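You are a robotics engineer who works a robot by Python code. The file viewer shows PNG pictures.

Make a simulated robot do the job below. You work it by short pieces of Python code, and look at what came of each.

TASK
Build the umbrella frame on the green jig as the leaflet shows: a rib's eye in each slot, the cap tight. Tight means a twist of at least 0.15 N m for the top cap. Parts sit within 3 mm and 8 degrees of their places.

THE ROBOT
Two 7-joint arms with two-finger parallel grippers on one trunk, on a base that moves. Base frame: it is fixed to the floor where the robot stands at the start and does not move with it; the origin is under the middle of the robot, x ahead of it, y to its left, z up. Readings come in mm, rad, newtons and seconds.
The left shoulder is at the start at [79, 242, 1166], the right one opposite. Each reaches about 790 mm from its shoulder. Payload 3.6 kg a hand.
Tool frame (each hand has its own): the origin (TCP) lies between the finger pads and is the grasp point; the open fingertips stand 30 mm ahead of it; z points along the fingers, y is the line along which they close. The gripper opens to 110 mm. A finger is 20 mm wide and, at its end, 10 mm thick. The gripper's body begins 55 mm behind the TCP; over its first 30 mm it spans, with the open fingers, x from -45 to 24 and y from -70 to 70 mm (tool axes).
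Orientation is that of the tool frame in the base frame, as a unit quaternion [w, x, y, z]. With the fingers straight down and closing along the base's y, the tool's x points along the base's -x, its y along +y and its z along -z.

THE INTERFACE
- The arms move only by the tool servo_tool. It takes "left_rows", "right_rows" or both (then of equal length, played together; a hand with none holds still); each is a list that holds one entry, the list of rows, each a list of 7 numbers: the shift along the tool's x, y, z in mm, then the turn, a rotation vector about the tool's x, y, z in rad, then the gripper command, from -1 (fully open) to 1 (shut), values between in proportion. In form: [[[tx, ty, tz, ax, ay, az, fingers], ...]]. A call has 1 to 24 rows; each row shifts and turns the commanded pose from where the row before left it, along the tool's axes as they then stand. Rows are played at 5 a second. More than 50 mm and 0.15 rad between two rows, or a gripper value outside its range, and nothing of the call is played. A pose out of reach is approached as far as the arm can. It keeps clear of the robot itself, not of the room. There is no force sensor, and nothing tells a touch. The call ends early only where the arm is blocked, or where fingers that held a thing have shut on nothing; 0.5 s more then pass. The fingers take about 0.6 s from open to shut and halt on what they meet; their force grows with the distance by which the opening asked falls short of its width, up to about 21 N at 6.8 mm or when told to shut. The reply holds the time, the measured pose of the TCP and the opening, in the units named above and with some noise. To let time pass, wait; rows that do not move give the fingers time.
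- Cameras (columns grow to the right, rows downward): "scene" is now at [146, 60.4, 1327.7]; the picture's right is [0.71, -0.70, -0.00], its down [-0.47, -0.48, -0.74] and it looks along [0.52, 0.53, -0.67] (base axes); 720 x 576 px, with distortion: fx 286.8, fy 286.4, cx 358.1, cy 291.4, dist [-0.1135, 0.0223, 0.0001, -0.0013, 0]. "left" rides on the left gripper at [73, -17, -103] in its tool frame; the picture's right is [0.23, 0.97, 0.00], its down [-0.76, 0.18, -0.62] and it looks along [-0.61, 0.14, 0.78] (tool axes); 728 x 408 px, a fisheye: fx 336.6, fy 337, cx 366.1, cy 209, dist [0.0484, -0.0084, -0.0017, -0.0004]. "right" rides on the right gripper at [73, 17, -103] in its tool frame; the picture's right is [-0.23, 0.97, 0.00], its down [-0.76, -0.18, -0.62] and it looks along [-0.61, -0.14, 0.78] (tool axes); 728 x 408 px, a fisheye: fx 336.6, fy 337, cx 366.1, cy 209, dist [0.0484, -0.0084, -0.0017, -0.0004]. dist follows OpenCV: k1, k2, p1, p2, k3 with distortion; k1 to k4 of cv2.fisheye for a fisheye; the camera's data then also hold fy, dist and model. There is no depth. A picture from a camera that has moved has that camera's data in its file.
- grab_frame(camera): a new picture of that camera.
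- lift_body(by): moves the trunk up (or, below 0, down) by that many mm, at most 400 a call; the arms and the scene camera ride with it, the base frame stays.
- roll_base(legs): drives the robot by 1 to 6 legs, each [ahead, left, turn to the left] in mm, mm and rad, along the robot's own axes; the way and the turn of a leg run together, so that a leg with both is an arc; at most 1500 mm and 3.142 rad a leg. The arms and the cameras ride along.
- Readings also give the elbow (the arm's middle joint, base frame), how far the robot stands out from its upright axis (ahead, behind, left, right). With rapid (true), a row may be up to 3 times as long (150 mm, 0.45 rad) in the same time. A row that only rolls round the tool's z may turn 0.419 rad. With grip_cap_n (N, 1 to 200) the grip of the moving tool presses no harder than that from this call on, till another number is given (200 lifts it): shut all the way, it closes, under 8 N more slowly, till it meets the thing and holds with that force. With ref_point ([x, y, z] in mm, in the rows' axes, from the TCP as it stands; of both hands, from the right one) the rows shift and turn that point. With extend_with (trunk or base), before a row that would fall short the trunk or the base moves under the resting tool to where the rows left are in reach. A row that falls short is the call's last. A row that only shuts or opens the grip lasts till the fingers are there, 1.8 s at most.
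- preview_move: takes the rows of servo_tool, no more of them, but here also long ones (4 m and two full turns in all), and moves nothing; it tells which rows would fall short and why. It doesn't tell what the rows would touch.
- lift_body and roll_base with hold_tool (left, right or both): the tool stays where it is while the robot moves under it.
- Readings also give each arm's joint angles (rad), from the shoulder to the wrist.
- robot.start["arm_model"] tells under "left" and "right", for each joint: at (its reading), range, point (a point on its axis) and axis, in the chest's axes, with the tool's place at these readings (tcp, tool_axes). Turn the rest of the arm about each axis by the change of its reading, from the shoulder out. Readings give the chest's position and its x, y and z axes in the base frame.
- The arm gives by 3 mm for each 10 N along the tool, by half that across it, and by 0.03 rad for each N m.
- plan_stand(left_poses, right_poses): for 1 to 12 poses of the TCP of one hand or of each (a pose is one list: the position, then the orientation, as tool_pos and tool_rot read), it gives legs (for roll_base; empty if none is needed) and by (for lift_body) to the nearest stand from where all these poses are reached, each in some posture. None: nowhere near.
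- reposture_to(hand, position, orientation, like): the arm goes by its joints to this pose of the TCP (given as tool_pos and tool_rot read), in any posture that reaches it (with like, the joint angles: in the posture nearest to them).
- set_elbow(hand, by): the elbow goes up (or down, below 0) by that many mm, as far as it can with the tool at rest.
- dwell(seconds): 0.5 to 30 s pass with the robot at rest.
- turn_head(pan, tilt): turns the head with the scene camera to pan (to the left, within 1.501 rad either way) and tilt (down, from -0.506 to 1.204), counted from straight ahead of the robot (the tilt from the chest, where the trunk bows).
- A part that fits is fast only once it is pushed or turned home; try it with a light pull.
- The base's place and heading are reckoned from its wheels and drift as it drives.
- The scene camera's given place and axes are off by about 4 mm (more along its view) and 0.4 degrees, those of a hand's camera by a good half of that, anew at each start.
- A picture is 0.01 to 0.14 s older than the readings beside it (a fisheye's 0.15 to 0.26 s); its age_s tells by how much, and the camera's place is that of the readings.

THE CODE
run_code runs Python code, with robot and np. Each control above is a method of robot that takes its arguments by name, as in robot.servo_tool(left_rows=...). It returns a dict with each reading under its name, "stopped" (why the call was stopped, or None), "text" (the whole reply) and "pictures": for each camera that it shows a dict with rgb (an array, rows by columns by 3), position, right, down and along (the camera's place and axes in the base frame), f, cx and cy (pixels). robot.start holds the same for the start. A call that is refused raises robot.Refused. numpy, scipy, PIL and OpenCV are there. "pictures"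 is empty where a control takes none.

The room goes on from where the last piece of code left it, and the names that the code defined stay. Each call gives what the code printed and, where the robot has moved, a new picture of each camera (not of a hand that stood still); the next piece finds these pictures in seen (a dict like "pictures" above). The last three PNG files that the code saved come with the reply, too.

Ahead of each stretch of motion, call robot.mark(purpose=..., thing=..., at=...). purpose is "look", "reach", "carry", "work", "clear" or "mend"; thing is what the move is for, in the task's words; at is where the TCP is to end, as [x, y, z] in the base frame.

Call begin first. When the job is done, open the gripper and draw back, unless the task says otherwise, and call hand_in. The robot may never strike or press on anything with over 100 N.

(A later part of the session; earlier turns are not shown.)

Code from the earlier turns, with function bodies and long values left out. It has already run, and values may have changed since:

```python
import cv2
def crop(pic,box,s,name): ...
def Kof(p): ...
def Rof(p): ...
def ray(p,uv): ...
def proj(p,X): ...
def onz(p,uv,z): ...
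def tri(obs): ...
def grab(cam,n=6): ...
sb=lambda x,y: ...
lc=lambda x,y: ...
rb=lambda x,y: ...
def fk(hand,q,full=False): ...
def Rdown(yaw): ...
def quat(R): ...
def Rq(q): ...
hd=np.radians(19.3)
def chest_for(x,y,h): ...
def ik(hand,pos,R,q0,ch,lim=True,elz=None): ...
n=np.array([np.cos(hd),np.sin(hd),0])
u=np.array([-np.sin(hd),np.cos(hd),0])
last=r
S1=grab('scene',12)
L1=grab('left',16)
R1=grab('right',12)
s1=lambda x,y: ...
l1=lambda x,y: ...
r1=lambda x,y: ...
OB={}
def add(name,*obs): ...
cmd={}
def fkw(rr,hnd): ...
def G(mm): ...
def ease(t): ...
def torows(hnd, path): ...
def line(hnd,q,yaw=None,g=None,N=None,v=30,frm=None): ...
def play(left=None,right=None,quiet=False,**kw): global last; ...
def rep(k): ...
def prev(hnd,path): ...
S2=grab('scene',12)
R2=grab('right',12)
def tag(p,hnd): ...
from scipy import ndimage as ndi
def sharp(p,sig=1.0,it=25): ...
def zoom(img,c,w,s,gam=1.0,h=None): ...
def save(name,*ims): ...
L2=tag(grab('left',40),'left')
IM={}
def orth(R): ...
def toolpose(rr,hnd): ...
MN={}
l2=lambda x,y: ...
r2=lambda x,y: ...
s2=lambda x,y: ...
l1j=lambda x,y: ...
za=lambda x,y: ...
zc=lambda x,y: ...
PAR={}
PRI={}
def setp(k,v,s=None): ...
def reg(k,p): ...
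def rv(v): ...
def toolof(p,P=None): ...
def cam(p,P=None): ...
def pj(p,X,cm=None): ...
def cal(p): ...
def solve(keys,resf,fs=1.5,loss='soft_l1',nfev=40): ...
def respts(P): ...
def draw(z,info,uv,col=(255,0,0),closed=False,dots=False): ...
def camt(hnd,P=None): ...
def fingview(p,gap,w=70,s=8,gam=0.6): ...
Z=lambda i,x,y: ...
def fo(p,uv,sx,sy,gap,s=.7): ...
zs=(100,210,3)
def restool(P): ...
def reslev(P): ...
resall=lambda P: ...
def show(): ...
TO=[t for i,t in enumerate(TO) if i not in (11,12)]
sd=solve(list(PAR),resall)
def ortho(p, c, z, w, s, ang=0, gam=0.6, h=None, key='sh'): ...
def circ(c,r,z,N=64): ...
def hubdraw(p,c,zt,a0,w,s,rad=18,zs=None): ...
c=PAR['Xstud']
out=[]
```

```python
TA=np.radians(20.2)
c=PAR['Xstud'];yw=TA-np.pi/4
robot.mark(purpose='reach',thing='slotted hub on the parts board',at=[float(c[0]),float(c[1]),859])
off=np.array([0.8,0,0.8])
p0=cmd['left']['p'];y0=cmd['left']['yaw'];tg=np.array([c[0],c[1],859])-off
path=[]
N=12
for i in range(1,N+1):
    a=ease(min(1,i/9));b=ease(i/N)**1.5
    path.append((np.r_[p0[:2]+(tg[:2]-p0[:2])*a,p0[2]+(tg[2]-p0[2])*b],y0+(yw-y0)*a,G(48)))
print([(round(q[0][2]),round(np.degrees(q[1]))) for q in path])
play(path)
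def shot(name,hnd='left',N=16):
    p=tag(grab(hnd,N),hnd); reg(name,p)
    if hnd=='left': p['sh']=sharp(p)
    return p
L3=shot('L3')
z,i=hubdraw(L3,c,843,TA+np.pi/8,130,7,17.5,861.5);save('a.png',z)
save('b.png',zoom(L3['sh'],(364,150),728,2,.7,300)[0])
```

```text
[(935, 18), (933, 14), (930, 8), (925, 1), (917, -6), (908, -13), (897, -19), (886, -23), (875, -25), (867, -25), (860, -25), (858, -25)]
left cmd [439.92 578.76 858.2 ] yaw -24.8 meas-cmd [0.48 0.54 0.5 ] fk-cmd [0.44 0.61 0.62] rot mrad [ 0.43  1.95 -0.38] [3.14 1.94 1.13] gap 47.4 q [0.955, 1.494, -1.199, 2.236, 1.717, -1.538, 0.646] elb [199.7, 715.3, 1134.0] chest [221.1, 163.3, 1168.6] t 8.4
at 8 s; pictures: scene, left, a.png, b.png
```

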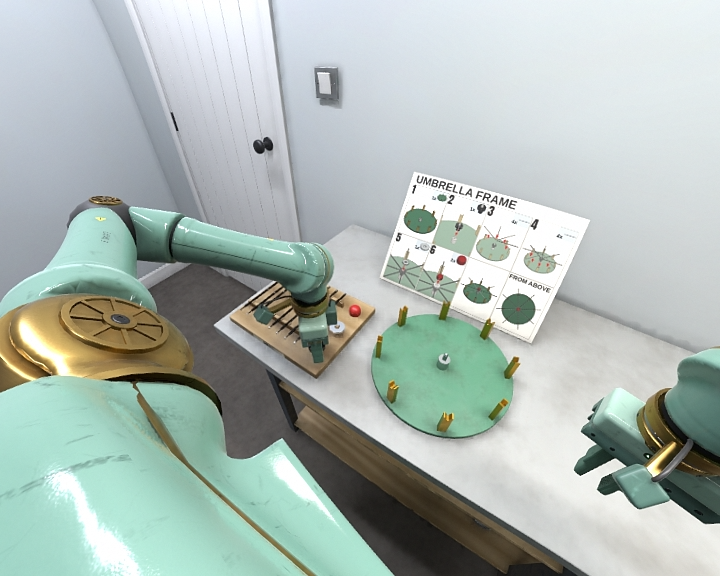

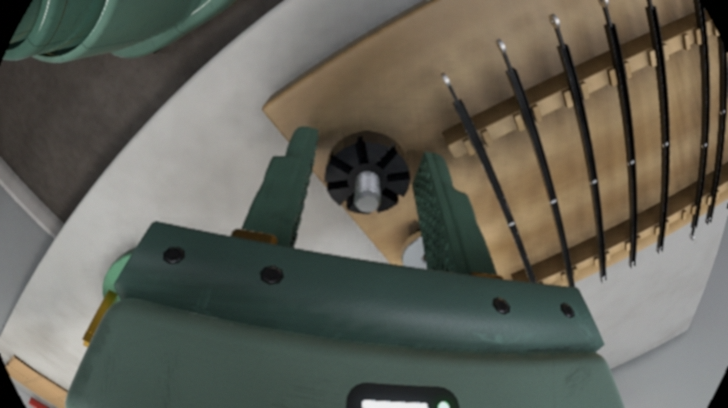

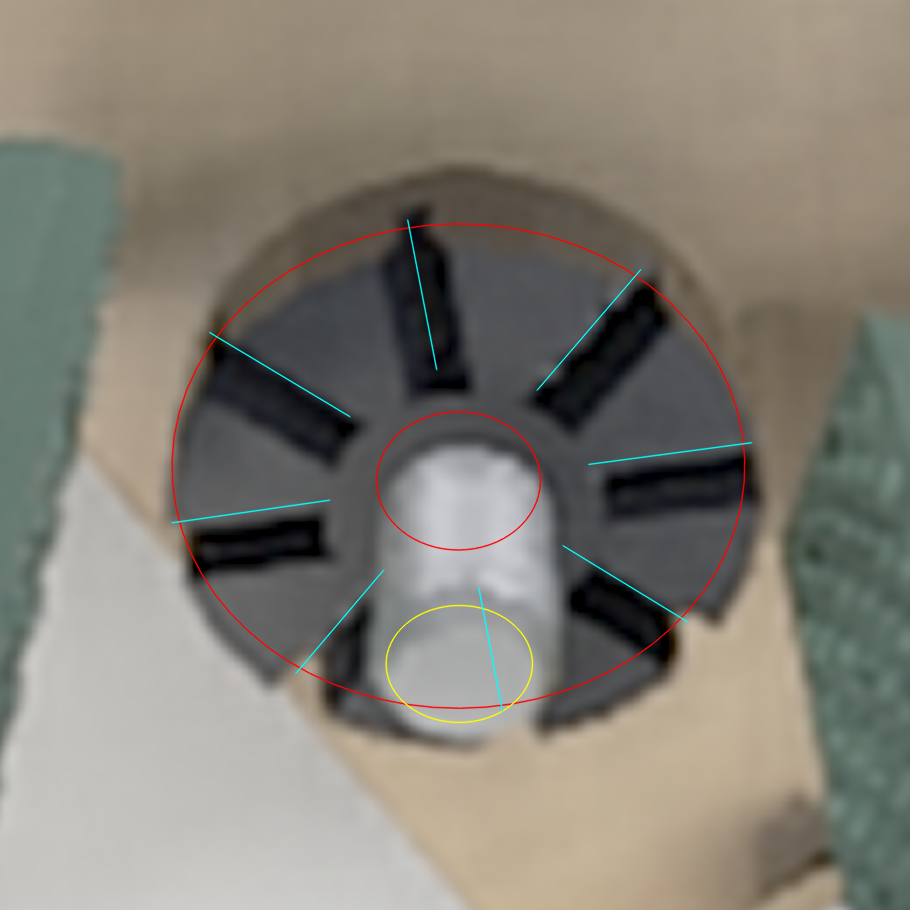

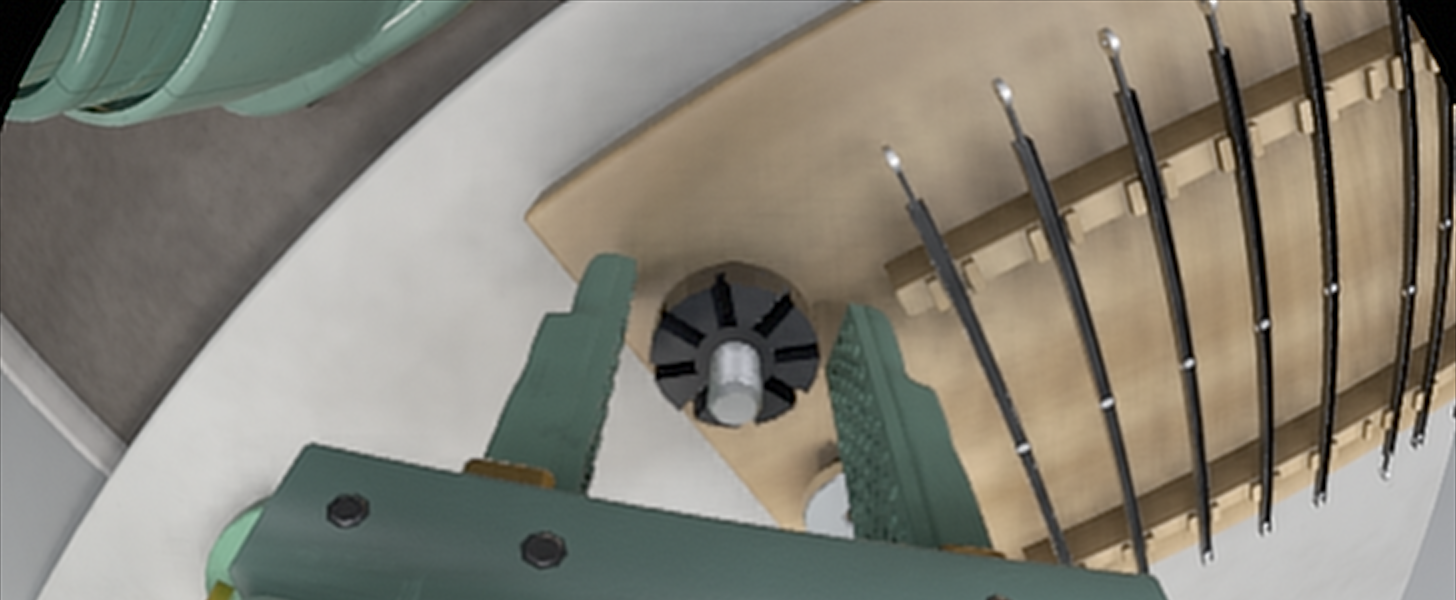

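```python
l3=lambda x,y:(x/2-.5,y/2-.5)
for k,uv in dict(eye1=(891,158),eye2=(1003,90),eye3=(1108,41),riv1=(1023,448),riv2=(1107,402),riv4=(1263,324),riv5=(1331,289),bc1=(526,216)).items(): add(k,(L3,l3(*uv)))
add('stud',(L3,Z(i,467,681)))
add('riv6',(L3,l3(1409,290)),(L2,zc(551,922)),(L1,l1(889,673)),(R1,r1(1325,327)),(S1,s1(446,220)))
add('eye6',(L3,l3(1386,473)),(S1,s1(610,96)))
add('tip3',(L3,l3(1207,555)),(L1,l1(531,910)),(R1,r1(1181,547)));add('tip5',(L3,l3(1320,498)),(R1,r1(1259,515)),(S1,s1(662,141)))
def lum(p):
    if 'lum' not in p: p['lum']=ndi.spline_filter(np.asarray(p['rgb'],float)@[.299,.587,.114])
    return p['lum']
def prof(p,uv,nr,w):
    s=np.arange(-w,w+.01,.05);q=uv[:,None]+nr[:,None]*s[None,:,None]
    return s,ndi.map_coordinates(lum(p),[q[...,1],q[...,0]],order=3,prefilter=False,mode='nearest')
ED=[]
def edge(p,fn,mode,tagn,sig=.4,hw=None,box=None,ming=3):
    ED.append(dict(p=p,fn=fn,mode=mode,tag=tagn,sig=sig,hw=hw,box=box,ming=ming));return ED[-1]
def gmask(p):
    if 'gm' not in p:
        a=cv2.GaussianBlur(np.asarray(p['rgb'],np.float32),(0,0),1.)
        m=(a[...,1]>a[...,0]*1.12+2)&(a[...,1]<105)&(p['hand']!='scene');m=ndi.binary_opening(ndi.binary_closing(m,iterations=2),iterations=3);lb,_=ndi.label(m)
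        m=ndi.binary_dilation(ndi.binary_fill_holes(np.isin(lb,[x for x in np.unique(lb[300:340,200:500]) if x])),iterations=4)
        if p['hand']!='scene':
            yy,xx=np.mgrid[:408,:728];m|=np.hypot(xx-366,yy-209)>380
        m[:3]=m[-3:]=True;m[:,:3]=m[:,-3:]=True;p['gm']=m
    return p['gm']
def measure(e,tol=2.):
    p=e['p'];cm=cam(p);X,T=e['fn'](PAR,cm[0]);uv=pj(p,X,cm);t=pj(p,X+.1*T,cm)-uv;t/=np.linalg.norm(t,axis=1,keepdims=True);nr=np.c_[-t[:,1],t[:,0]]
    if e['mode']=='dark':
        side=np.cross(T,[0,0,1.]) if e.get('flat') else np.cross(T,X-cm[0]);side/=np.linalg.norm(side,axis=1,keepdims=True)
        hw=np.abs(((pj(p,X+side*e['hw'],cm)-uv)*nr).sum(1))[:,None]
        s,v=prof(p,uv,nr,hw.max()+tol+.5);g=np.gradient(v,axis=1)/.05
        a=np.where(np.abs(s+hw)<tol,-g,-99);b=np.where(np.abs(s-hw)<tol,g,-99)
        sa,sb_=s[a.argmax(1)],s[b.argmax(1)];d=(sa+sb_)/2
        ok=(a.max(1)>e['ming'])&(b.max(1)>e['ming'])&(np.abs(sa+hw[:,0])<tol-.1)&(np.abs(sb_-hw[:,0])<tol-.1);e['w']=(sb_-sa)/hw[:,0]*e['hw'];ext=hw[:,0]
    else:
        s,v=prof(p,uv,nr,tol);g=np.gradient(v,axis=1)/.05;g=np.abs(g) if e['mode']=='edge' else g*e['mode'];d=s[g.argmax(1)];ok=(g.max(1)>e['ming'])&(np.abs(d)<tol-.1);ext=0*d
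    m=uv+nr*d[:,None];H,W=p['rgb'].shape[:2]
    for sg in(-1,1):
        q=m+sg*nr*ext[:,None];ok&=~gmask(p)[np.clip(q[:,1].round().astype(int),0,H-1),np.clip(q[:,0].round().astype(int),0,W-1)]
    if e['box'] is not None: ok&=e['box'](X,m)
    e.update(m=m,nr=nr,ok=ok,d=d)
def resed(P,E):
    cms={};out=[np.zeros(0)]
    for e in E:
        if not e['ok'].any(): continue
        p=e['p']
        if p['name'] not in cms: cms[p['name']]=cam(p,P)
        cm=cms[p['name']];X,_=e['fn'](P,cm[0]);out.append((((pj(p,X,cm)-e['m'])*e['nr']).sum(1))[e['ok']]/e['sig'])
    return np.concatenate(out)
def dirv(a): return np.array([np.cos(a),np.sin(a),0.])
def hubedges(p,key,skip=()):
    E=[];h=PAR[key];cp=cam(p)[0];az=np.arctan2(cp[1]-h[1],cp[0]-h[0])
    for k in range(8):
        if k in skip or np.cos(h[3]+k*np.pi/4-az)<-.75: continue
        def fn(P,cp,k=k):
            h=P[key];d=dirv(h[3]+k*np.pi/4);r=np.array([10.5,12,13.5,15.])[:,None];return h[:3]+r*d,np.tile(d,(4,1))
        e=edge(p,fn,'dark',key,.4,1.6,ming=1.5);e['flat']=True;E.append(e)
    aa=np.array([k*np.pi/4+np.pi/8+q for k in range(8) for q in(-.14,0,.14)]);aa=aa[np.cos(aa+h[3]-az)<0.05]
    def fn(P,cp):
        h=P[key];a=aa+h[3];D=np.c_[np.cos(a),np.sin(a),0*a];return h[:3]+P['hubr'][0]*D,np.c_[-D[:,1],D[:,0],0*a]
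    E.append(edge(p,fn,'edge',key,.5));return E
sd=solve(list(PAR),resall,loss='cauchy')
c=PAR['Xstud'];print(c,PAR['m_left'])
setp('hub0',[c[0],c[1],c[2]-18.5,np.radians(-3)]);setp('hubr',[17.6])
for p in (L1,L2,L3,R1): hubedges(p,'hub0')
nn,uu=dirv(TA),dirv(TA+np.pi/2)
# ribs on the rack: u at n=620 and n=760 (table frame TA), common height
setp('ribz',[PAR['Xeye1'][2]])
for k in range(1,9):
    X=PAR['Xeye%d'%k] if k!=6 else PAR['Xriv6'];setp('rib%d'%k,[X@uu]*2)
def ribedge(p,k):
    ns=np.r_[np.arange(638,675,6.),np.arange(700,745,6.)]
    def fn(P,cp):
        r=P['rib%d'%k];us=r[0]+(r[1]-r[0])*(ns-620)/140;return ns[:,None]*nn+us[:,None]*uu+[0,0,P['ribz'][0]],np.tile(nn,(len(ns),1))
    return edge(p,fn,'dark','rib%d'%k,.5,2.2)
for p in (L1,L2,L3,R1):
    for k in range(1,9): ribedge(p,k)
def resall2(P): return np.concatenate([resall(P),resed(P,ED),(P['hub0'][:2]-P['Xstud'][:2])/.1,(P['ribz']-P['Xeye1'][2])/.5])
import time
for it in range(2):
    t0=time.time()
    for e in ED: measure(e,2.5 if it==0 else 1.5)
    sd=solve(list(PAR),resall2,loss='cauchy',nfev=10);print(time.time()-t0,np.sqrt(np.mean(resed(PAR,ED)**2)),len(resed(PAR,ED)))
n,u=nn,uu
show();print(np.degrees(PAR['hub0'][3]),np.degrees(PAR['jig'][2]))
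for e in ED:
    if 'w' in e and e['ok'].any() and e['p']['name'] in('L2','L3'): print(e['tag'],e['p']['name'],round(np.median(e['w'][e['ok']]),2),end='; ')
t,R=toolof(L3);print('\nhub in tool',R.T@(PAR['hub0'][:3]-t))
```

```text
Traceback (most recent call last):
  File "code14", line 86, in solve
    s=least_squares(f,np.concatenate([PAR[k] for k in keys]),jac=jac,x_scale='jac',max_nfev=nfev,ftol=1e-5)
  File "code14", line 78, in f
    P=un(x);r=resf(P)
              ~~~~^^^
  File "code16", line 26, in <lambda>
    resall=lambda P:np.concatenate([respts(P),restool(P),reslev(P)])
                                    ~~~~~~^^^
  File "code14", line 92, in respts
    return np.concatenate([(pj(p,P['X'+k],cm[p['name']])[0]-uv)/0.4 for k,v in OB.items() for p,uv in v])
                                 ~^^^^^^^
KeyError: 'Xriv6'
at 8 s; pictures: none, as the robot has not moved
```

```python
def initpts():
    for k,v in OB.items():
        if 'X'+k not in PAR: setp('X'+k,tri([(cal(p),uv) for p,uv in v])[0])
initpts()
sd=solve(list(PAR),resall,loss='cauchy')
c=PAR['Xstud'];print(c,PAR['m_left'])
setp('hub0',[c[0],c[1],c[2]-18.5,np.radians(-3)]);setp('hubr',[17.6])
for p in (L1,L2,L3,R1): hubedges(p,'hub0')
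nn,uu=dirv(TA),dirv(TA+np.pi/2)
setp('ribz',[PAR['Xeye1'][2]])
for k in range(1,9):
    X=PAR['Xeye%d'%k] if k!=6 else PAR['Xriv6'];setp('rib%d'%k,[X@uu]*2)
def ribedge(p,k):
    ns=np.r_[np.arange(638,675,6.),np.arange(700,745,6.)]
    def fn(P,cp):
        r=P['rib%d'%k];us=r[0]+(r[1]-r[0])*(ns-620)/140;return ns[:,None]*nn+us[:,None]*uu+[0,0,P['ribz'][0]],np.tile(nn,(len(ns),1))
    return edge(p,fn,'dark','rib%d'%k,.5,2.2)
for p in (L1,L2,L3,R1):
    for k in range(1,9): ribedge(p,k)
def resall2(P): return np.concatenate([resall(P),resed(P,ED),(P['hub0'][:2]-P['Xstud'][:2])/.1,(P['ribz']-P['Xeye1'][2])/.5])
import time
for it in range(2):
    t0=time.time()
    for e in ED: measure(e,2.5 if it==0 else 1.5)
    sd=solve(list(PAR),resall2,loss='cauchy',nfev=10);print(time.time()-t0,np.sqrt(np.mean(resed(PAR,ED)**2)),len(resed(PAR,ED)))
n,u=nn,uu
show();print(np.degrees(PAR['hub0'][3]),np.degrees(PAR['jig'][2]))
for e in ED:
    if 'w' in e and e['ok'].any() and e['p']['name'] in('L2','L3'): print(e['tag'],e['p']['name'],round(np.median(e['w'][e['ok']]),2),end='; ')
t,R=toolof(L3);print('\nhub in tool',R.T@(PAR['hub0'][:3]-t))
```

```text
[441.03 578.78 862.08] [ 2.13 -1.37 -2.02 -0.    0.   -0.  ]
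16.663628578186035 0.6510438971293027 502
13.915438413619995 0.33275790987151893 526
rms px 0.32493417614164 [ 0.3  0.2 -0.2  0.3  3.2 -0.9 -0.9  0.1  0.8  0.7  0.  -0.8  0.1 -0.3 -0.3  0.4  0.   0.4  0.2 -0.2 -0.3 -0.8 -0.1 -0.3 -0.1 -0.3 -0.1  0.2 -0.
  0.2  0.5  0.6  0.3 -1.  -0.8 -0.2  0.2  0.3]
m_left [ 2.25 -1.5  -2.   -1.28  0.33 -0.37] [0.42 0.22 0.76 0.96 1.35 1.19]
m_right [ 0.07  1.18  2.38  0.69 -5.01 -2.01] [0.42 0.19 0.75 0.85 1.39 1.06]
m_scene [  0.41   2.26   1.41  -3.47  -2.41 -10.57] [1.72 2.04 1.31 3.08 2.57 2.06]
base0 [-0.71 -3.42  0.  ] [1.79 2.56 0.  ]
d_S0 [-0.06 -0.08 -0.09 -0.27  0.23  0.01] [0.48 0.47 0.48 0.91 0.9  0.93]
d_L0 [-0.04 -0.01  0.   -0.08  0.03  0.06] [0.34 0.33 0.34 0.88 0.88 0.89]
d_R0 [ 0.06  0.03  0.08  0.25 -0.23 -0.11] [0.35 0.34 0.34 0.84 0.89 0.88]
d_S1 [-0.1   0.06  0.07  0.24  0.04  0.37] [0.46 0.46 0.48 0.87 0.89 0.91]
d_L1 [-0.02  0.46 -0.1   0.57 -0.21  0.48] [0.27 0.25 0.28 0.74 0.8  0.66]
d_R1 [ 0.02  0.32  0.01 -0.29  0.04  0.7 ] [0.31 0.29 0.31 0.76 0.83 0.79]
d_S2 [ 0.15  0.02  0.   -0.06 -0.26 -0.19] [0.46 0.46 0.48 0.89 0.89 0.92]
d_L2 [-0.05 -0.36  0.5   0.26  0.    0.22] [0.22 0.24 0.24 0.73 0.82 0.66]
d_R2 [ 0.06 -0.23 -0.11 -0.26 -0.13 -0.4 ] [0.31 0.32 0.31 0.82 0.86 0.82]
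Xstud [440.93 578.74 862.15] n,u 613.7 390.9 [0.45 0.27 0.88]
Xwasher [506.78 603.01 833.03] n,u 683.8 390.9 [0.76 0.55 1.36]
Xcapc [572.34 627.08 826.06] n,u 753.7 390.9 [1.01 0.93 1.66]
Xbc1 [410.19 534.27 813.99] n,u 569.4 359.8 [0.49 0.36 1.02]
Xbc2 [624.23 613.25 814.12] n,u 797.6 360.0 [0.98 0.8  1.12]
Xbc3 [313.22 796.62 813.96] n,u 569.0 639.5 [0.77 1.01 1.13]
Xeye1 [407.33 617.17 834.4 ] n,u 595.4 438.6 [0.47 0.36 0.95]
Xeye2 [396.35 640.84 834.4 ] n,u 593.3 464.6 [0.47 0.39 0.96]
Xeye3 [387.87 664.32 834.41] n,u 593.4 489.5 [0.48 0.48 0.96]
Xeye4 [379.03 688.14 834.4 ] n,u 593.3 514.9 [0.53 0.54 0.96]
Xeye5 [370.47 711.84 834.4 ] n,u 593.5 540.1 [0.54 0.6  0.96]
Xeye7 [353.09 759.04 834.4 ] n,u 593.5 590.4 [0.59 0.72 0.96]
Xeye8 [344.49 782.38 834.4 ] n,u 593.5 615.3 [0.61 0.77 0.96]
Xtip6 [367.3  746.18 833.83] n,u 602.4 573.5 [0.57 1.65 1.99]
Xriv1 [489.9  647.45 835.16] n,u 683.3 438.5 [0.67 0.46 1.06]
Xriv2 [479.22 671.02 834.73] n,u 681.4 464.3 [0.73 0.58 1.13]
Xriv4 [461.56 717.61 835.19] n,u 681.0 514.1 [0.69 0.84 1.2 ]
Xriv5 [453.04 740.75 835.58] n,u 681.0 538.8 [0.7  1.05 1.27]
Xtip1 [580.41 681.77 833.66] n,u 780.1 439.4 [1.16 1.23 1.8 ]
Xspig [639.72 401.59 847.99] n,u 739.0 156.0 [0.56 0.36 0.92]
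Xped [639.72 401.59 832.27] n,u 739.0 156.0 [0.56 0.36 0.94]
Xpt4 [502.75 407.34 864.78] n,u 612.5 208.7 [0.49 0.32 0.88]
Xpt5 [538.82 308.86 864.8 ] n,u 612.3 103.8 [0.51 0.33 0.88]
Xpt6 [633.97 264.66 864.81] n,u 686.4 29.5 [0.59 0.38 0.88]
Xpt3 [546.99 502.5  864.82] n,u 686.9 282.7 [0.53 0.36 0.88]
Xpt0 [776.65 395.81 864.78] n,u 865.6 103.3 [0.7  0.49 0.88]
Xpt1 [740.63 494.36 864.82] n,u 865.8 208.2 [0.67 0.51 0.88]
Xpt7 [732.45 300.68 864.78] n,u 791.2 29.3 [0.68 0.44 0.88]
fing [ 9.33  0.53 29.96] [0.14 0.25 0.48]
scr [ 22.96  25.08  45.75 -63.3 ] [0.48 0.23 0.4  0.73]
jig [639.72 401.59  -0.04 137.05 864.8 ] [0.56 0.35 0.   0.22 0.88]
d_L3 [-0.03 -0.21 -0.36 -0.03  0.28 -1.17] [0.24 0.28 0.27 0.8  0.86 0.74]
Xriv6 [457.17 777.94 835.59] n,u 697.7 572.2 [0.72 1.17 1.24]
Xeye6 [540.11 810.03 835.28] n,u 786.6 573.7 [2.17 2.72 1.89]
Xtip3 [560.08 727.56 835.11] n,u 776.9 489.4 [1.05 0.85 1.16]
Xtip5 [543.93 775.05 834.9 ] n,u 778.1 539.6 [1.16 1.3  1.28]
hub0 [440.91 578.77 846.3   -0.04] [0.44 0.27 0.86 0.  ]
hubr [17.64] [0.07]
ribz [834.35] [0.9]
rib1 [438.53 438.84] [0.32 0.39]
rib2 [464.16 464.31] [0.35 0.43]
rib3 [489.2  489.24] [0.38 0.47]
rib4 [514.34 514.33] [0.42 0.5 ]
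rib5 [539.46 539.44] [0.47 0.54]
rib6 [573.08 573.19] [0.53 0.59]
rib7 [589.68 589.89] [0.59 0.63]
rib8 [614.87 614.86] [0.65 0.7 ]
-2.4279204793258815 -2.41279082988168
hub0 L2 2.22; hub0 L2 2.87; hub0 L2 3.12; hub0 L2 3.29; hub0 L2 3.14; hub0 L2 2.7; hub0 L3 3.71; hub0 L3 3.71; hub0 L3 3.29; hub0 L3 3.79; hub0 L3 3.78; hub0 L3 3.45; rib1 L2 3.81; rib2 L2 4.36; rib3 L2 4.41; rib4 L2 4.36; rib5 L2 4.31; rib6 L2 4.37; rib7 L2 4.33; rib8 L2 4.1; rib1 L3 3.43; rib2 L3 3.95; rib3 L3 4.54; rib4 L3 4.69; rib5 L3 4.67; rib6 L3 4.67; rib7 L3 4.72; 
hub in tool [-0.7 -0.1 12.1]
at 8 s; pictures: none, as the robot has not moved
```

```python
from scipy.interpolate import PchipInterpolator
def grip(g,hnd='left',**kw):
    c=cmd[hnd];return play(**{hnd:[(c['p'],c['yaw'],g)]},**kw)
def arc(tg,yaw,ztop,g,up=25,dn=20,vmax=40,wmax=0.14,gfn=None,frm=None):
    # rise straight by 'up', travel at ztop, come straight down over the last 'dn' mm; blended
    c=cmd['left'] if frm is None else dict(p=np.array(frm[0]),yaw=frm[1]);p0=c['p'];y0=c['yaw'];tg=np.array(tg,float)
    D=np.linalg.norm(tg[:2]-p0[:2])
    Nh=int(max(4,np.ceil(D/vmax)+2,np.ceil(abs(yaw-y0)/wmax)+2))
    w=np.minimum(1,np.minimum(np.arange(Nh)+.5,Nh-np.arange(Nh)-.5)/2);s=np.cumsum(w)/w.sum()
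    Nu=max(3,int(np.ceil((ztop-p0[2])/14)));Nd=max(3,int(np.ceil((ztop-tg[2])/11)))
    zu=[(ztop-p0[2])*ease((i+1)/Nu) for i in range(Nu)];zd=[(ztop-tg[2])*ease((i+1)/Nd) for i in range(Nd)]
    a=next((i+1 for i,z in enumerate(zu) if z>=up),Nu);b=next((i+1 for i,z in enumerate(zd) if z>=dn),Nd)
    T=a+Nh+b;path=[]
    for i in range(T):
        si=0 if i<a else s[min(i-a,Nh-1)];z=p0[2]+zu[min(i,Nu-1)]-(zd[i-(T-Nd)] if i>=T-Nd else 0)
        path.append((np.r_[p0[:2]+(tg[:2]-p0[:2])*si,z],y0+(yaw-y0)*si,g if gfn is None else gfn(si)))
    return path
grip(1.0)
L4=shot('L4',N=12)
assert 30<last['left_finger_gap']<38
tg=cmd['left']['p']+np.r_[PAR['jig'][:2]-PAR['hub0'][:2],39]
robot.mark(purpose='carry',thing='slotted hub onto the spigot of the green jig',at=[float(tg[0]),float(tg[1]),877])
path=arc(tg,cmd['left']['yaw'],930,1.0,up=35,dn=8)
print(np.array([q[0] for q in path]).round())
play(path)
L5=shot('L5');R5=shot('R5','right');S5=shot('S5','scene',6)
save('a.png',zoom(L4['sh'],(366,160),160,4,.6)[0],zoom(L5['sh'],(366,160),160,4,.6)[0]);save('b.png',zoom(R5,(668,135),120,8,.7)[0])
```

```text
left cmd [439.92 578.76 858.2 ] yaw -24.8 meas-cmd [-0.22 -1.46 -1.1 ] fk-cmd [-0.01  0.13  0.14] rot mrad [ 0.43  1.95 -0.38] [1.37 3.11 0.13] gap 35.0 q [0.953, 1.494, -1.199, 2.236, 1.717, -1.536, 0.644] elb [199.7, 715.3, 1134.0] chest [221.1, 163.2, 1168.6] t 9.1
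[[440. 579. 864.]
 [440. 579. 877.]
 [440. 579. 894.]
 [447. 572. 911.]
 [468. 553. 925.]
 [497. 528. 930.]
 [525. 503. 930.]
 [554. 478. 930.]
 [582. 452. 930.]
 [610. 427. 930.]
 [632. 408. 921.]
 [639. 402. 906.]
 [639. 402. 897.]]
left cmd [638.73 401.58 897.2 ] yaw -24.8 meas-cmd [0.87 0.72 0.5 ] fk-cmd [0.45 1.62 1.19] rot mrad [ 0.43  1.95 -0.38] [2.42 3.1  1.58] gap 35.0 q [1.339, 0.628, -1.269, 1.691, 1.953, -2.054, 1.112] elb [429.9, 599.5, 1067.7] chest [221.2, 163.2, 1168.8] t 12.3
at 12 s; pictures: scene, left, a.png, b.png
```

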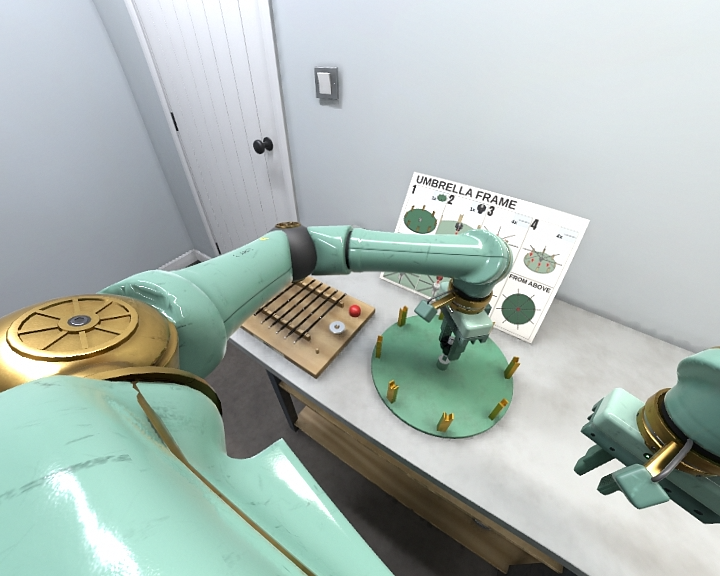

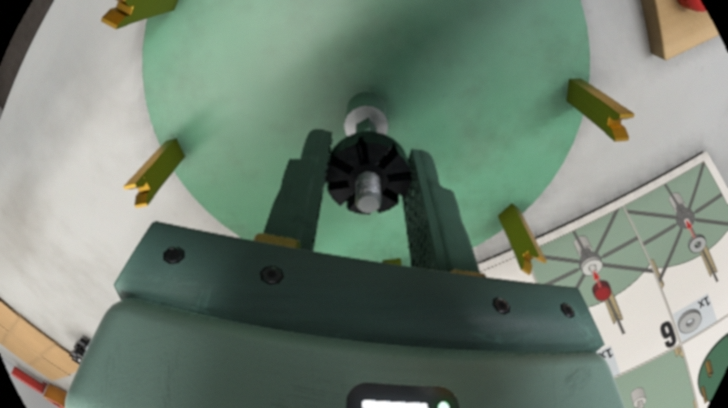

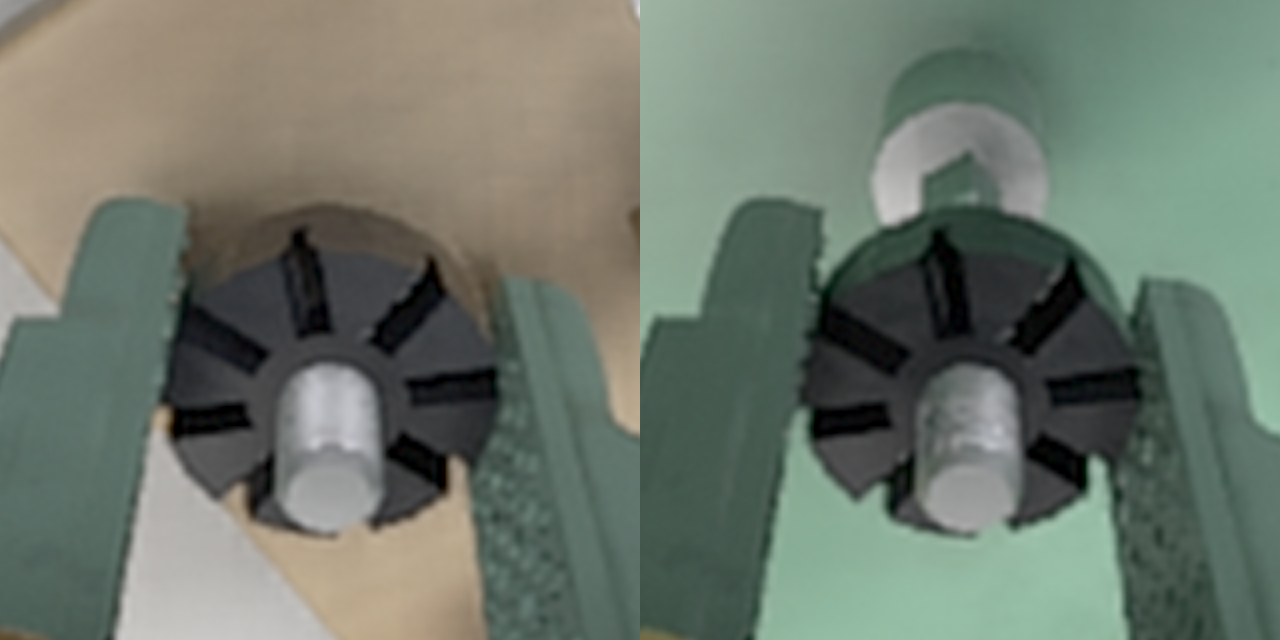

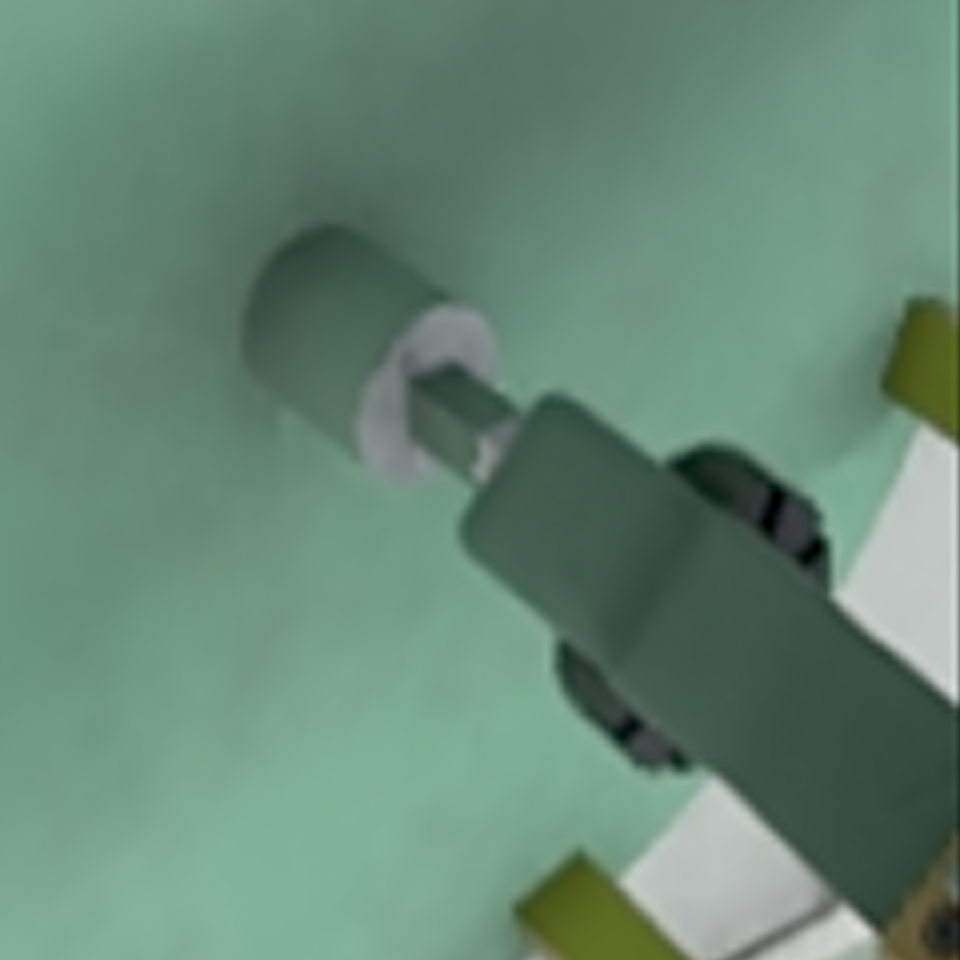

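```python
def circedge(p,getc,tagn,far=None,N=24,sig=.5,box=None,ming=3,mode='edge'):
    # getc(P)->(x,y,z,r); far: keep points with cos(angle to camera)<far (or > for near: tuple)
    c=getc(PAR);cp=cam(p)[0];az=np.arctan2(cp[1]-c[1],cp[0]-c[0]);a=np.linspace(0,2*np.pi,N,endpoint=False)
    if far is not None: a=a[(np.cos(a)>=far[0])&(np.cos(a)<=far[1])]
    a=a+az;D=np.c_[np.cos(a),np.sin(a),0*a];T=np.c_[-D[:,1],D[:,0],0*a]
    def fn(P,cp): c=getc(P);return np.array(c[:3])+c[3]*D,T
    return edge(p,fn,mode,tagn,sig,box=box,ming=ming)
def cyledge(p,getc,zs,tagn,sig=.5,ming=3,sides=(-1,1)):
    zs=np.array(zs,float)
    def fn(P,cp):
        c=getc(P);v=cp[:2]-np.array(c[:2]);az=np.arctan2(v[1],v[0]);b=np.arccos(c[3]/np.linalg.norm(v))
        X=np.vstack([np.array(c[:3])+c[3]*dirv(az+s*b)+zs[:,None]*[0,0,1] for s in sides]);return X,np.tile([0,0,1.],(len(X),1))
    return edge(p,fn,'edge',tagn,sig,ming=ming)
def polymask(p):
    # gripper mask from geometry: body polygon and fingers
    m=np.zeros((408,728),np.uint8);g=p['rr'][p['hand']+'_finger_gap'];c=camt(p['hand'])
    body=[(152,220),(578,286),(640,408),(60,408)] if p['hand']=='left' else [(145,291),(592,222),(690,408),(90,408)]
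    cv2.fillPoly(m,[np.array(body,np.int32)],1)
    for sg in(-1,1):
        for zz,th in((30,10),(8,17)):
            pts=[[x,sg*(g/2+y),z] for x in(-10,10) for y in(0,th) for z in(-50,zz)];cv2.fillConvexPoly(m,cv2.convexHull(pj(p,pts,c).astype(np.int32)),1)
    m=ndi.binary_dilation(m>0,iterations=3);yy,xx=np.mgrid[:408,:728];m|=np.hypot(xx-366,yy-209)>372;m[:3]=m[-3:]=True;m[:,:3]=m[:,-3:]=True;p['gm']=m
_gm=gmask
def gmask(p):
    if 'gm' not in p and p['hand']!='scene': polymask(p)
    return _gm(p)
for p in IM.values(): p.pop('gm',None)
R5['T']=R2['T'];R5['name']='R2';IM.pop('R5');PAR.pop('d_R5')
setp('pedr',[12.]);setp('disc',[809,152.]);setp('hub5',[640,402,885.3,PAR['hub0'][3]])
for p in (L2,L5,R2,R1,S2):
    circedge(p,lambda P:[*P['Xped'],P['pedr'][0]],'ped',(-.55,1))
    if p is not S2: circedge(p,lambda P:[*P['jig'][:2],*P['disc']],'disc',(-1,.3 if p is not L5 else 1),N=72,sig=.7)
circedge(L1,lambda P:[*P['jig'][:2],*P['disc']],'disc',(-1,.3),N=72,sig=.7)
hubedges(L5,'hub5');cyledge(R5,lambda P:[*P['hub5'][:3],P['hubr'][0]],[-3,-5,-7,-9],'hub5')
for e in ED: measure(e,3 if 'ok' not in e else 1.5)
def overlay(p,c,w,s,h=None,gam=.6,tags=None):
    z,i=zoom(p.get('sh',p['rgb']),c,w,s,gam,h)
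    for e in ED:
        if e['p'] is p and 'ok' in e and (tags is None or e['tag'] in tags):
            draw(z,i,pj(p,e['fn'](PAR,cam(p)[0])[0]),(255,0,0),dots=True)
            if e['ok'].any(): draw(z,i,e['m'][e['ok']],(255,255,0),dots=True)
    return z,i
sd=solve(list(PAR),resall2,loss='cauchy',nfev=8)
for e in ED: measure(e,1.5)
sd=solve(list(PAR),resall2,loss='cauchy',nfev=6)
for k in ('m_left','d_L5','jig','Xped','Xspig','pedr','disc','hub5','hub0','hubr','ribz'): print(k,PAR[k],sd[k])
print(np.degrees([PAR['hub5'][3],PAR['jig'][2]]))
t,R=toolof(L5);print('hub in tool',R.T@(PAR['hub5'][:3]-t),t)
save('a.png',overlay(L5,(366,160),160,6)[0]);save('b.png',overlay(R5,(668,135),120,6)[0]);save('c.png',overlay(L5,(364,150),728,2,300)[0])
```

```text
m_left [ 2.08 -1.48 -1.83 -0.    0.   -0.  ] [0.39 0.19 0.74 0.   0.   0.  ]
d_L5 [ 0.23 -0.26  0.1  -0.   -0.    0.  ] [0.25 0.25 0.27 0.   0.   0.  ]
jig [639.69 401.68  -0.04 137.05 864.63] [0.47 0.25 0.   0.2  0.83]
Xped [639.69 401.68 832.16] [0.47 0.25 0.83]
Xspig [639.69 401.68 847.73] [0.47 0.26 0.87]
pedr [12.05] [0.07]
disc [807.12 150.  ] [0.92 0.33]
hub5 [640.32 402.28 886.12  -0.04] [0.5  0.26 0.87 0.01]
hub0 [440.91 578.73 846.17  -0.04] [0.42 0.25 0.84 0.  ]
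hubr [17.63] [0.06]
ribz [834.24] [0.88]
[-2.51 -2.39]
hub in tool [-0.75  0.1  12.02] [639.62 402.49 898.15]
at 12 s; pictures: a.png, b.png, c.png
```

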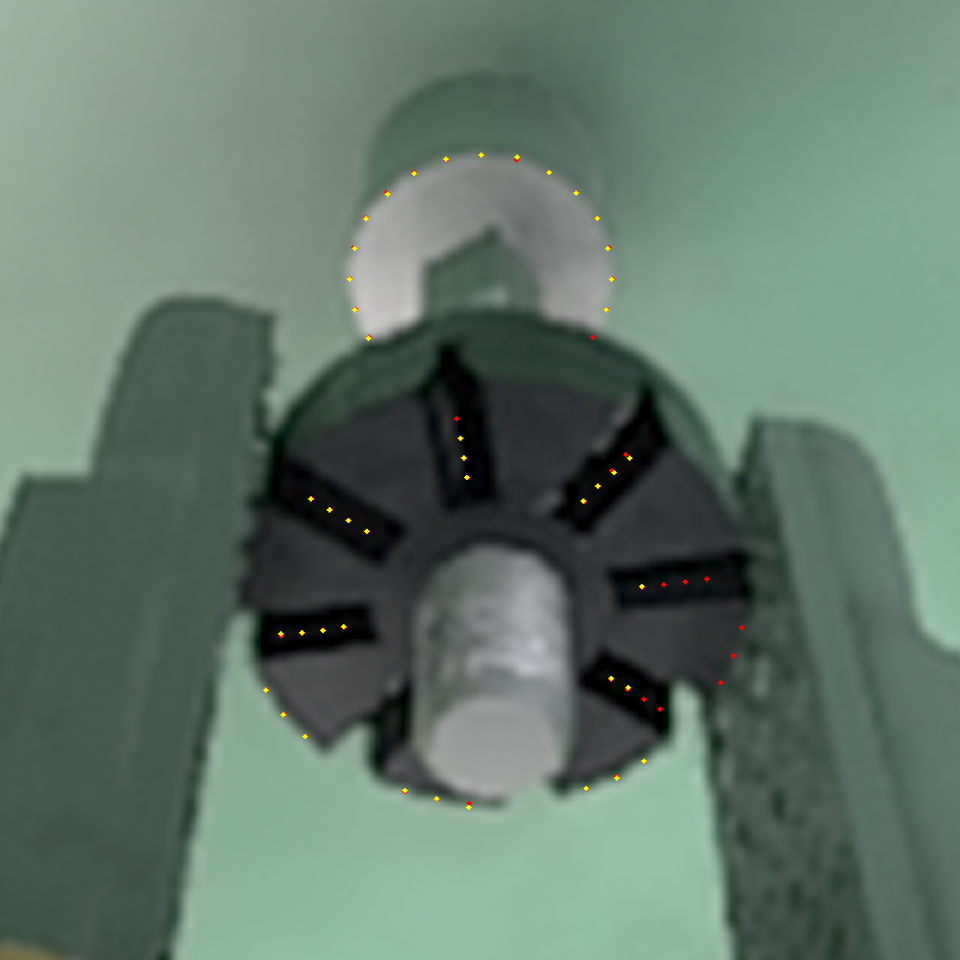

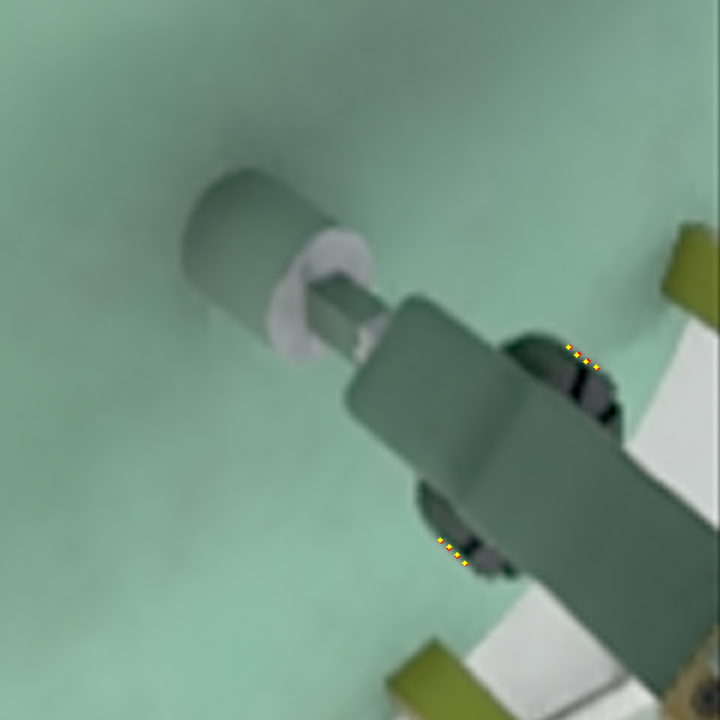

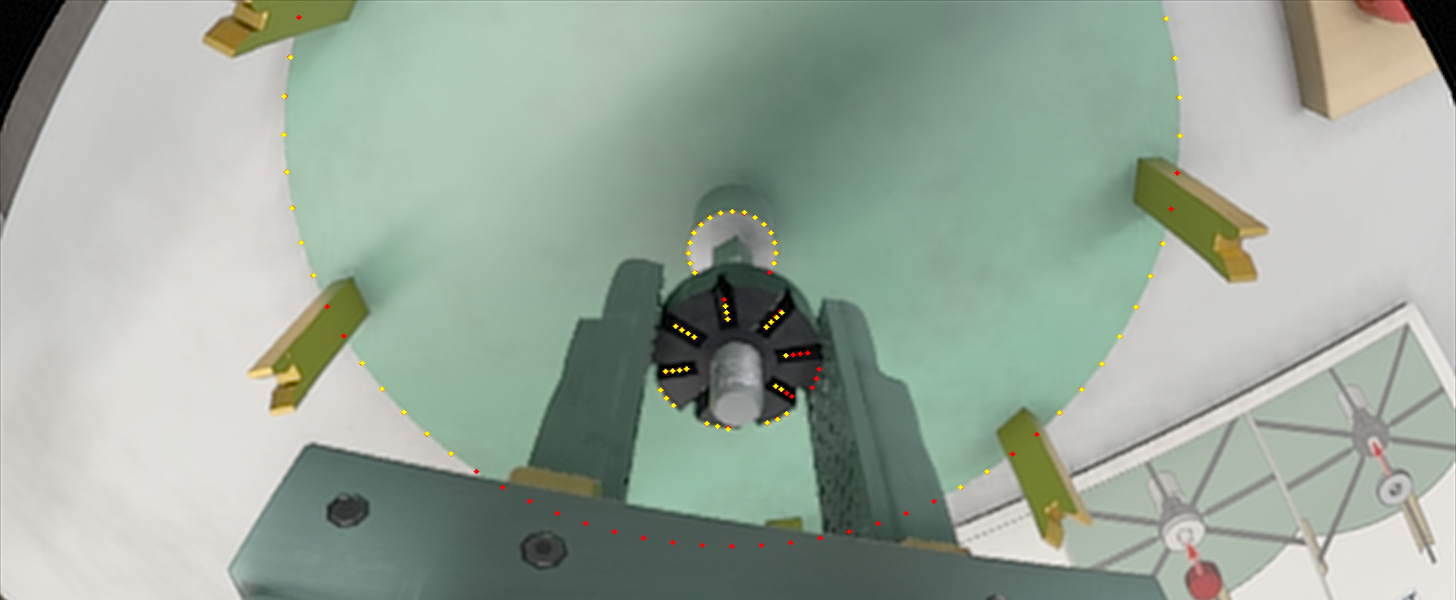

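```python
p0=cmd['left']['p'];yw=cmd['left']['yaw'];dxy=PAR['jig'][:2]-PAR['hub5'][:2]
play([(p0+np.r_[dxy*a,-d],yw,1.0) for a,d in((.7,1.5),(1,4),(1,7),(1,10),(1,13),(1,16),(1,18))])
def quickhub(p,z0):
    setp('hubq',[*PAR['jig'][:2],z0,PAR['hub5'][3]]);n0=len(ED);E=hubedges(p,'hubq');del ED[n0:]
    for tol in(4,2):
        for e in E: measure(e,tol)
        solve(['hubq'],lambda P:resed(P,E),loss='cauchy')
    h=PAR.pop('hubq');t,R=toolof(p);print('hub',h[:3],np.degrees(h[3]),'in tool',R.T@(h[:3]-t));return h
L6=shot('L6',N=10);quickhub(L6,868)
R6=grab('right',8)
save('a.png',zoom(L6['sh'],(366,160),160,4,.6)[0],zoom(R6,(668,135),106,6,.7)[0])
```

```text
left cmd [638.1  400.98 879.2 ] yaw -24.8 meas-cmd [ 2.2   0.52 -1.1 ] fk-cmd [ 0.38  0.85 -0.64] rot mrad [ 5.86 -1.29 -0.38] [ 4.97 -1.5   0.18] gap 35.0 q [1.295, 0.62, -1.269, 1.681, 1.887, -2.016, 1.084] elb [427.2, 598.9, 1058.2] chest [221.5, 163.4, 1168.8] t 13.9
hub [639.74 401.58 866.89] -2.6127380425393416 in tool [-0.37  0.01 11.44]
at 14 s; pictures: scene, left, a.png
```

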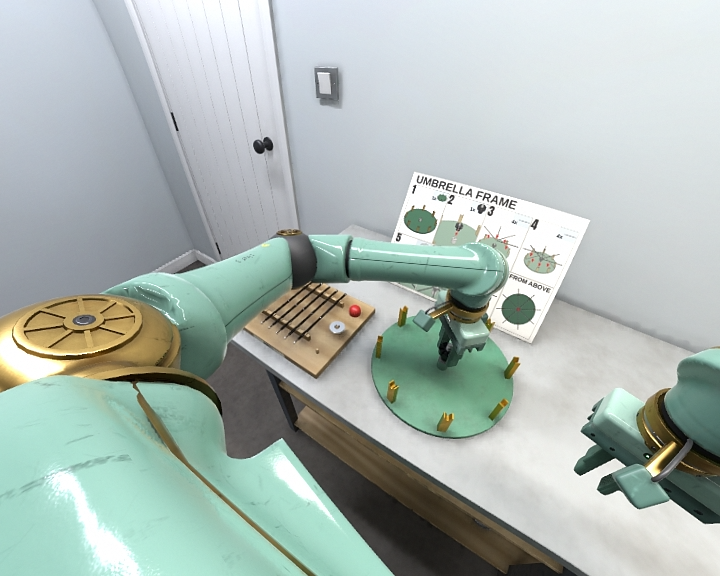

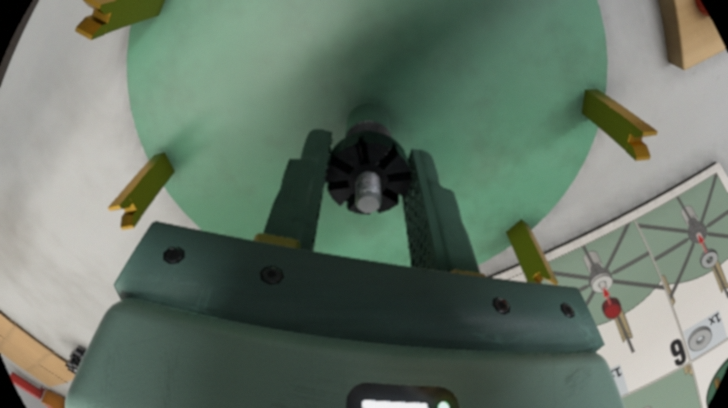

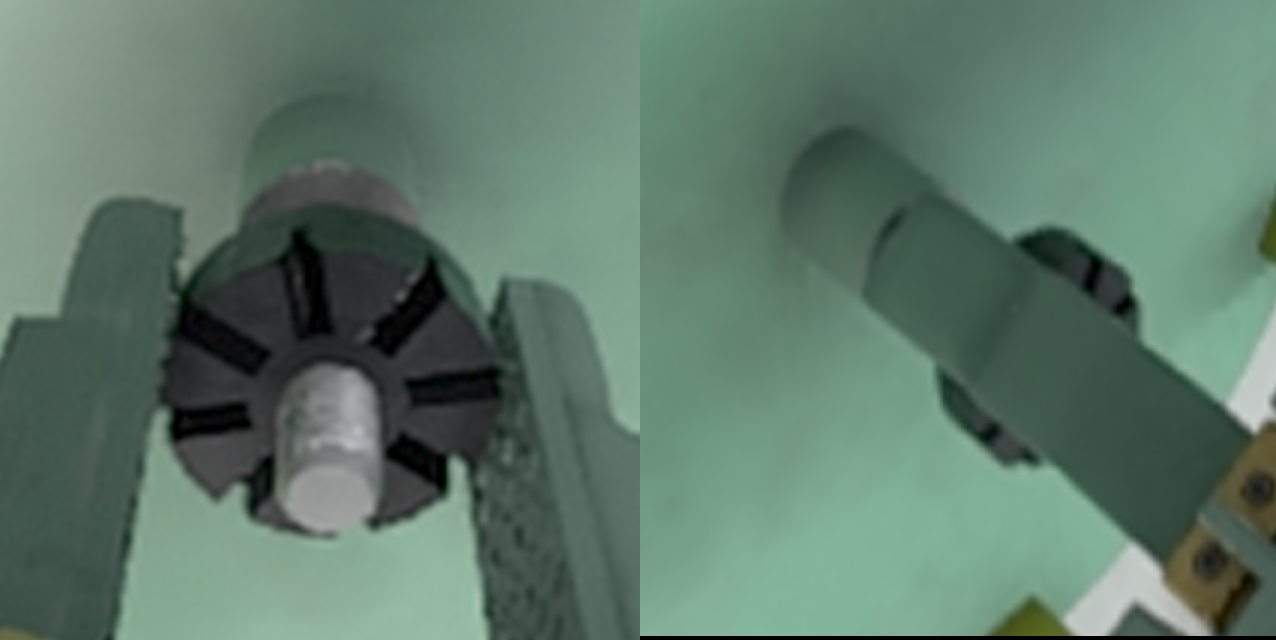

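```python
def rshot(N=10):
    p=tag(grab('right',N),'right');p['T']=R2['T'];p['name']='R2';return p
def tmpE(f):
    n0=len(ED);f();E=ED[n0:];del ED[n0:];return E
def postedges(p,ks=range(8)):
    for k in ks:
        def fn(P,cp,k=k):
            j=P['jig'];a=j[2]+k*np.pi/4;d=dirv(a);t=dirv(a+np.pi/2);w=P['post'];c=np.r_[j[:2],0]+w[0]*d
            Cn=np.array([c+sr*w[1]*d+s_*w[2]*t for sr in(-1,1) for s_ in(-1,1)]);v=c-cp;v[2]=0;q=Cn-cp
            an=(v[0]*q[:,1]-v[1]*q[:,0])/(q[:,:2]@v[:2]);zs=np.array([818.,828,838,848])[:,None]*[0,0,1]
            return np.vstack([Cn[an.argmin()]+zs,Cn[an.argmax()]+zs]),np.tile([0,0,1.],(8,1))
        edge(p,fn,'edge','post',.7)
setp('post',[137,4,7.5])
E=tmpE(lambda:[postedges(p) for p in(L5,R2,L2)])
for tol in(4,2,1.5):
    for e in E: measure(e,tol)
    solve(['post'],lambda P:resed(P,E),loss='cauchy')
print('post',PAR['post'],np.sqrt(np.mean(resed(PAR,E)**2)));ED+=E
def locate(p):
    E=tmpE(lambda:(circedge(p,lambda P:[*P['jig'][:2],*P['disc']],'disc',(-1,1),N=72,sig=.7),postedges(p)))
    for tol in(3,1.5):
        for e in E: measure(e,tol)
        solve(['d_'+p['name']],lambda P:resed(P,E),loss='cauchy')
    t,R=toolof(p);print(p['name'],'tool',t,'tool-cmd',t-p['cmd']['p']);return E
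locate(L6);quickhub(L6,866)
p0=cmd['left']['p']
robot.mark(purpose='work',thing='press the hub home on the jig',at=[float(p0[0]),float(p0[1]),876])
play([(p0-[0,0,d],yw,1.0) for d in(2.5,5,7.5,8.5)])
L7=shot('L7',N=10);locate(L7);quickhub(L7,864);R7=rshot()
play([(p0-[0,0,d],yw,1.0) for d in(5,2,0.5)])
L8=shot('L8',N=10);locate(L8);quickhub(L8,864);R8=rshot()
save('a.png',*[zoom(p,(668,135),70,6,.7)[0] for p in(R6,R7,R8)])
```

```text
post [137.02   4.92   7.62] 0.5847295863624244
L6 tool [638.93 401.14 879.01] tool-cmd [ 0.83  0.16 -0.19]
hub [639.3  401.04 867.53] -2.631650452918933 in tool [-0.4   0.01 11.48]
left cmd [638.1  400.98 870.7 ] yaw -24.8 meas-cmd [1.4  0.62 2.9 ] fk-cmd [0.32 1.65 3.96] rot mrad [ 1.95 -0.43  1.58] [ 3.84 -0.93  0.21] gap 35.0 q [1.285, 0.614, -1.267, 1.667, 1.874, -2.007, 1.07] elb [428.5, 594.9, 1055.6] chest [219.7, 164.1, 1169.2] t 14.9
L7 tool [638.99 401.33 874.11] tool-cmd [0.9  0.35 3.41]
hub [639.54 401.21 862.42] -2.6074516964676095 in tool [-0.55  0.09 11.68]
left cmd [638.1  400.98 878.7 ] yaw -24.8 meas-cmd [ 0.9   1.02 -1.7 ] fk-cmd [0.62 0.19 0.21] rot mrad [2.38 1.52 1.58] [2.71 3.96 0.6 ] gap 35.0 q [1.297, 0.618, -1.272, 1.674, 1.892, -2.014, 1.08] elb [427.6, 596.9, 1057.3] chest [221.5, 162.9, 1169.8] t 15.9
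L8 tool [639.07 401.21 877.27] tool-cmd [ 0.97  0.23 -1.43]
hub [639.67 401.04 865.39] -2.609181686251476 in tool [-0.66  0.08 11.87]
at 16 s; pictures: scene, a.png
```

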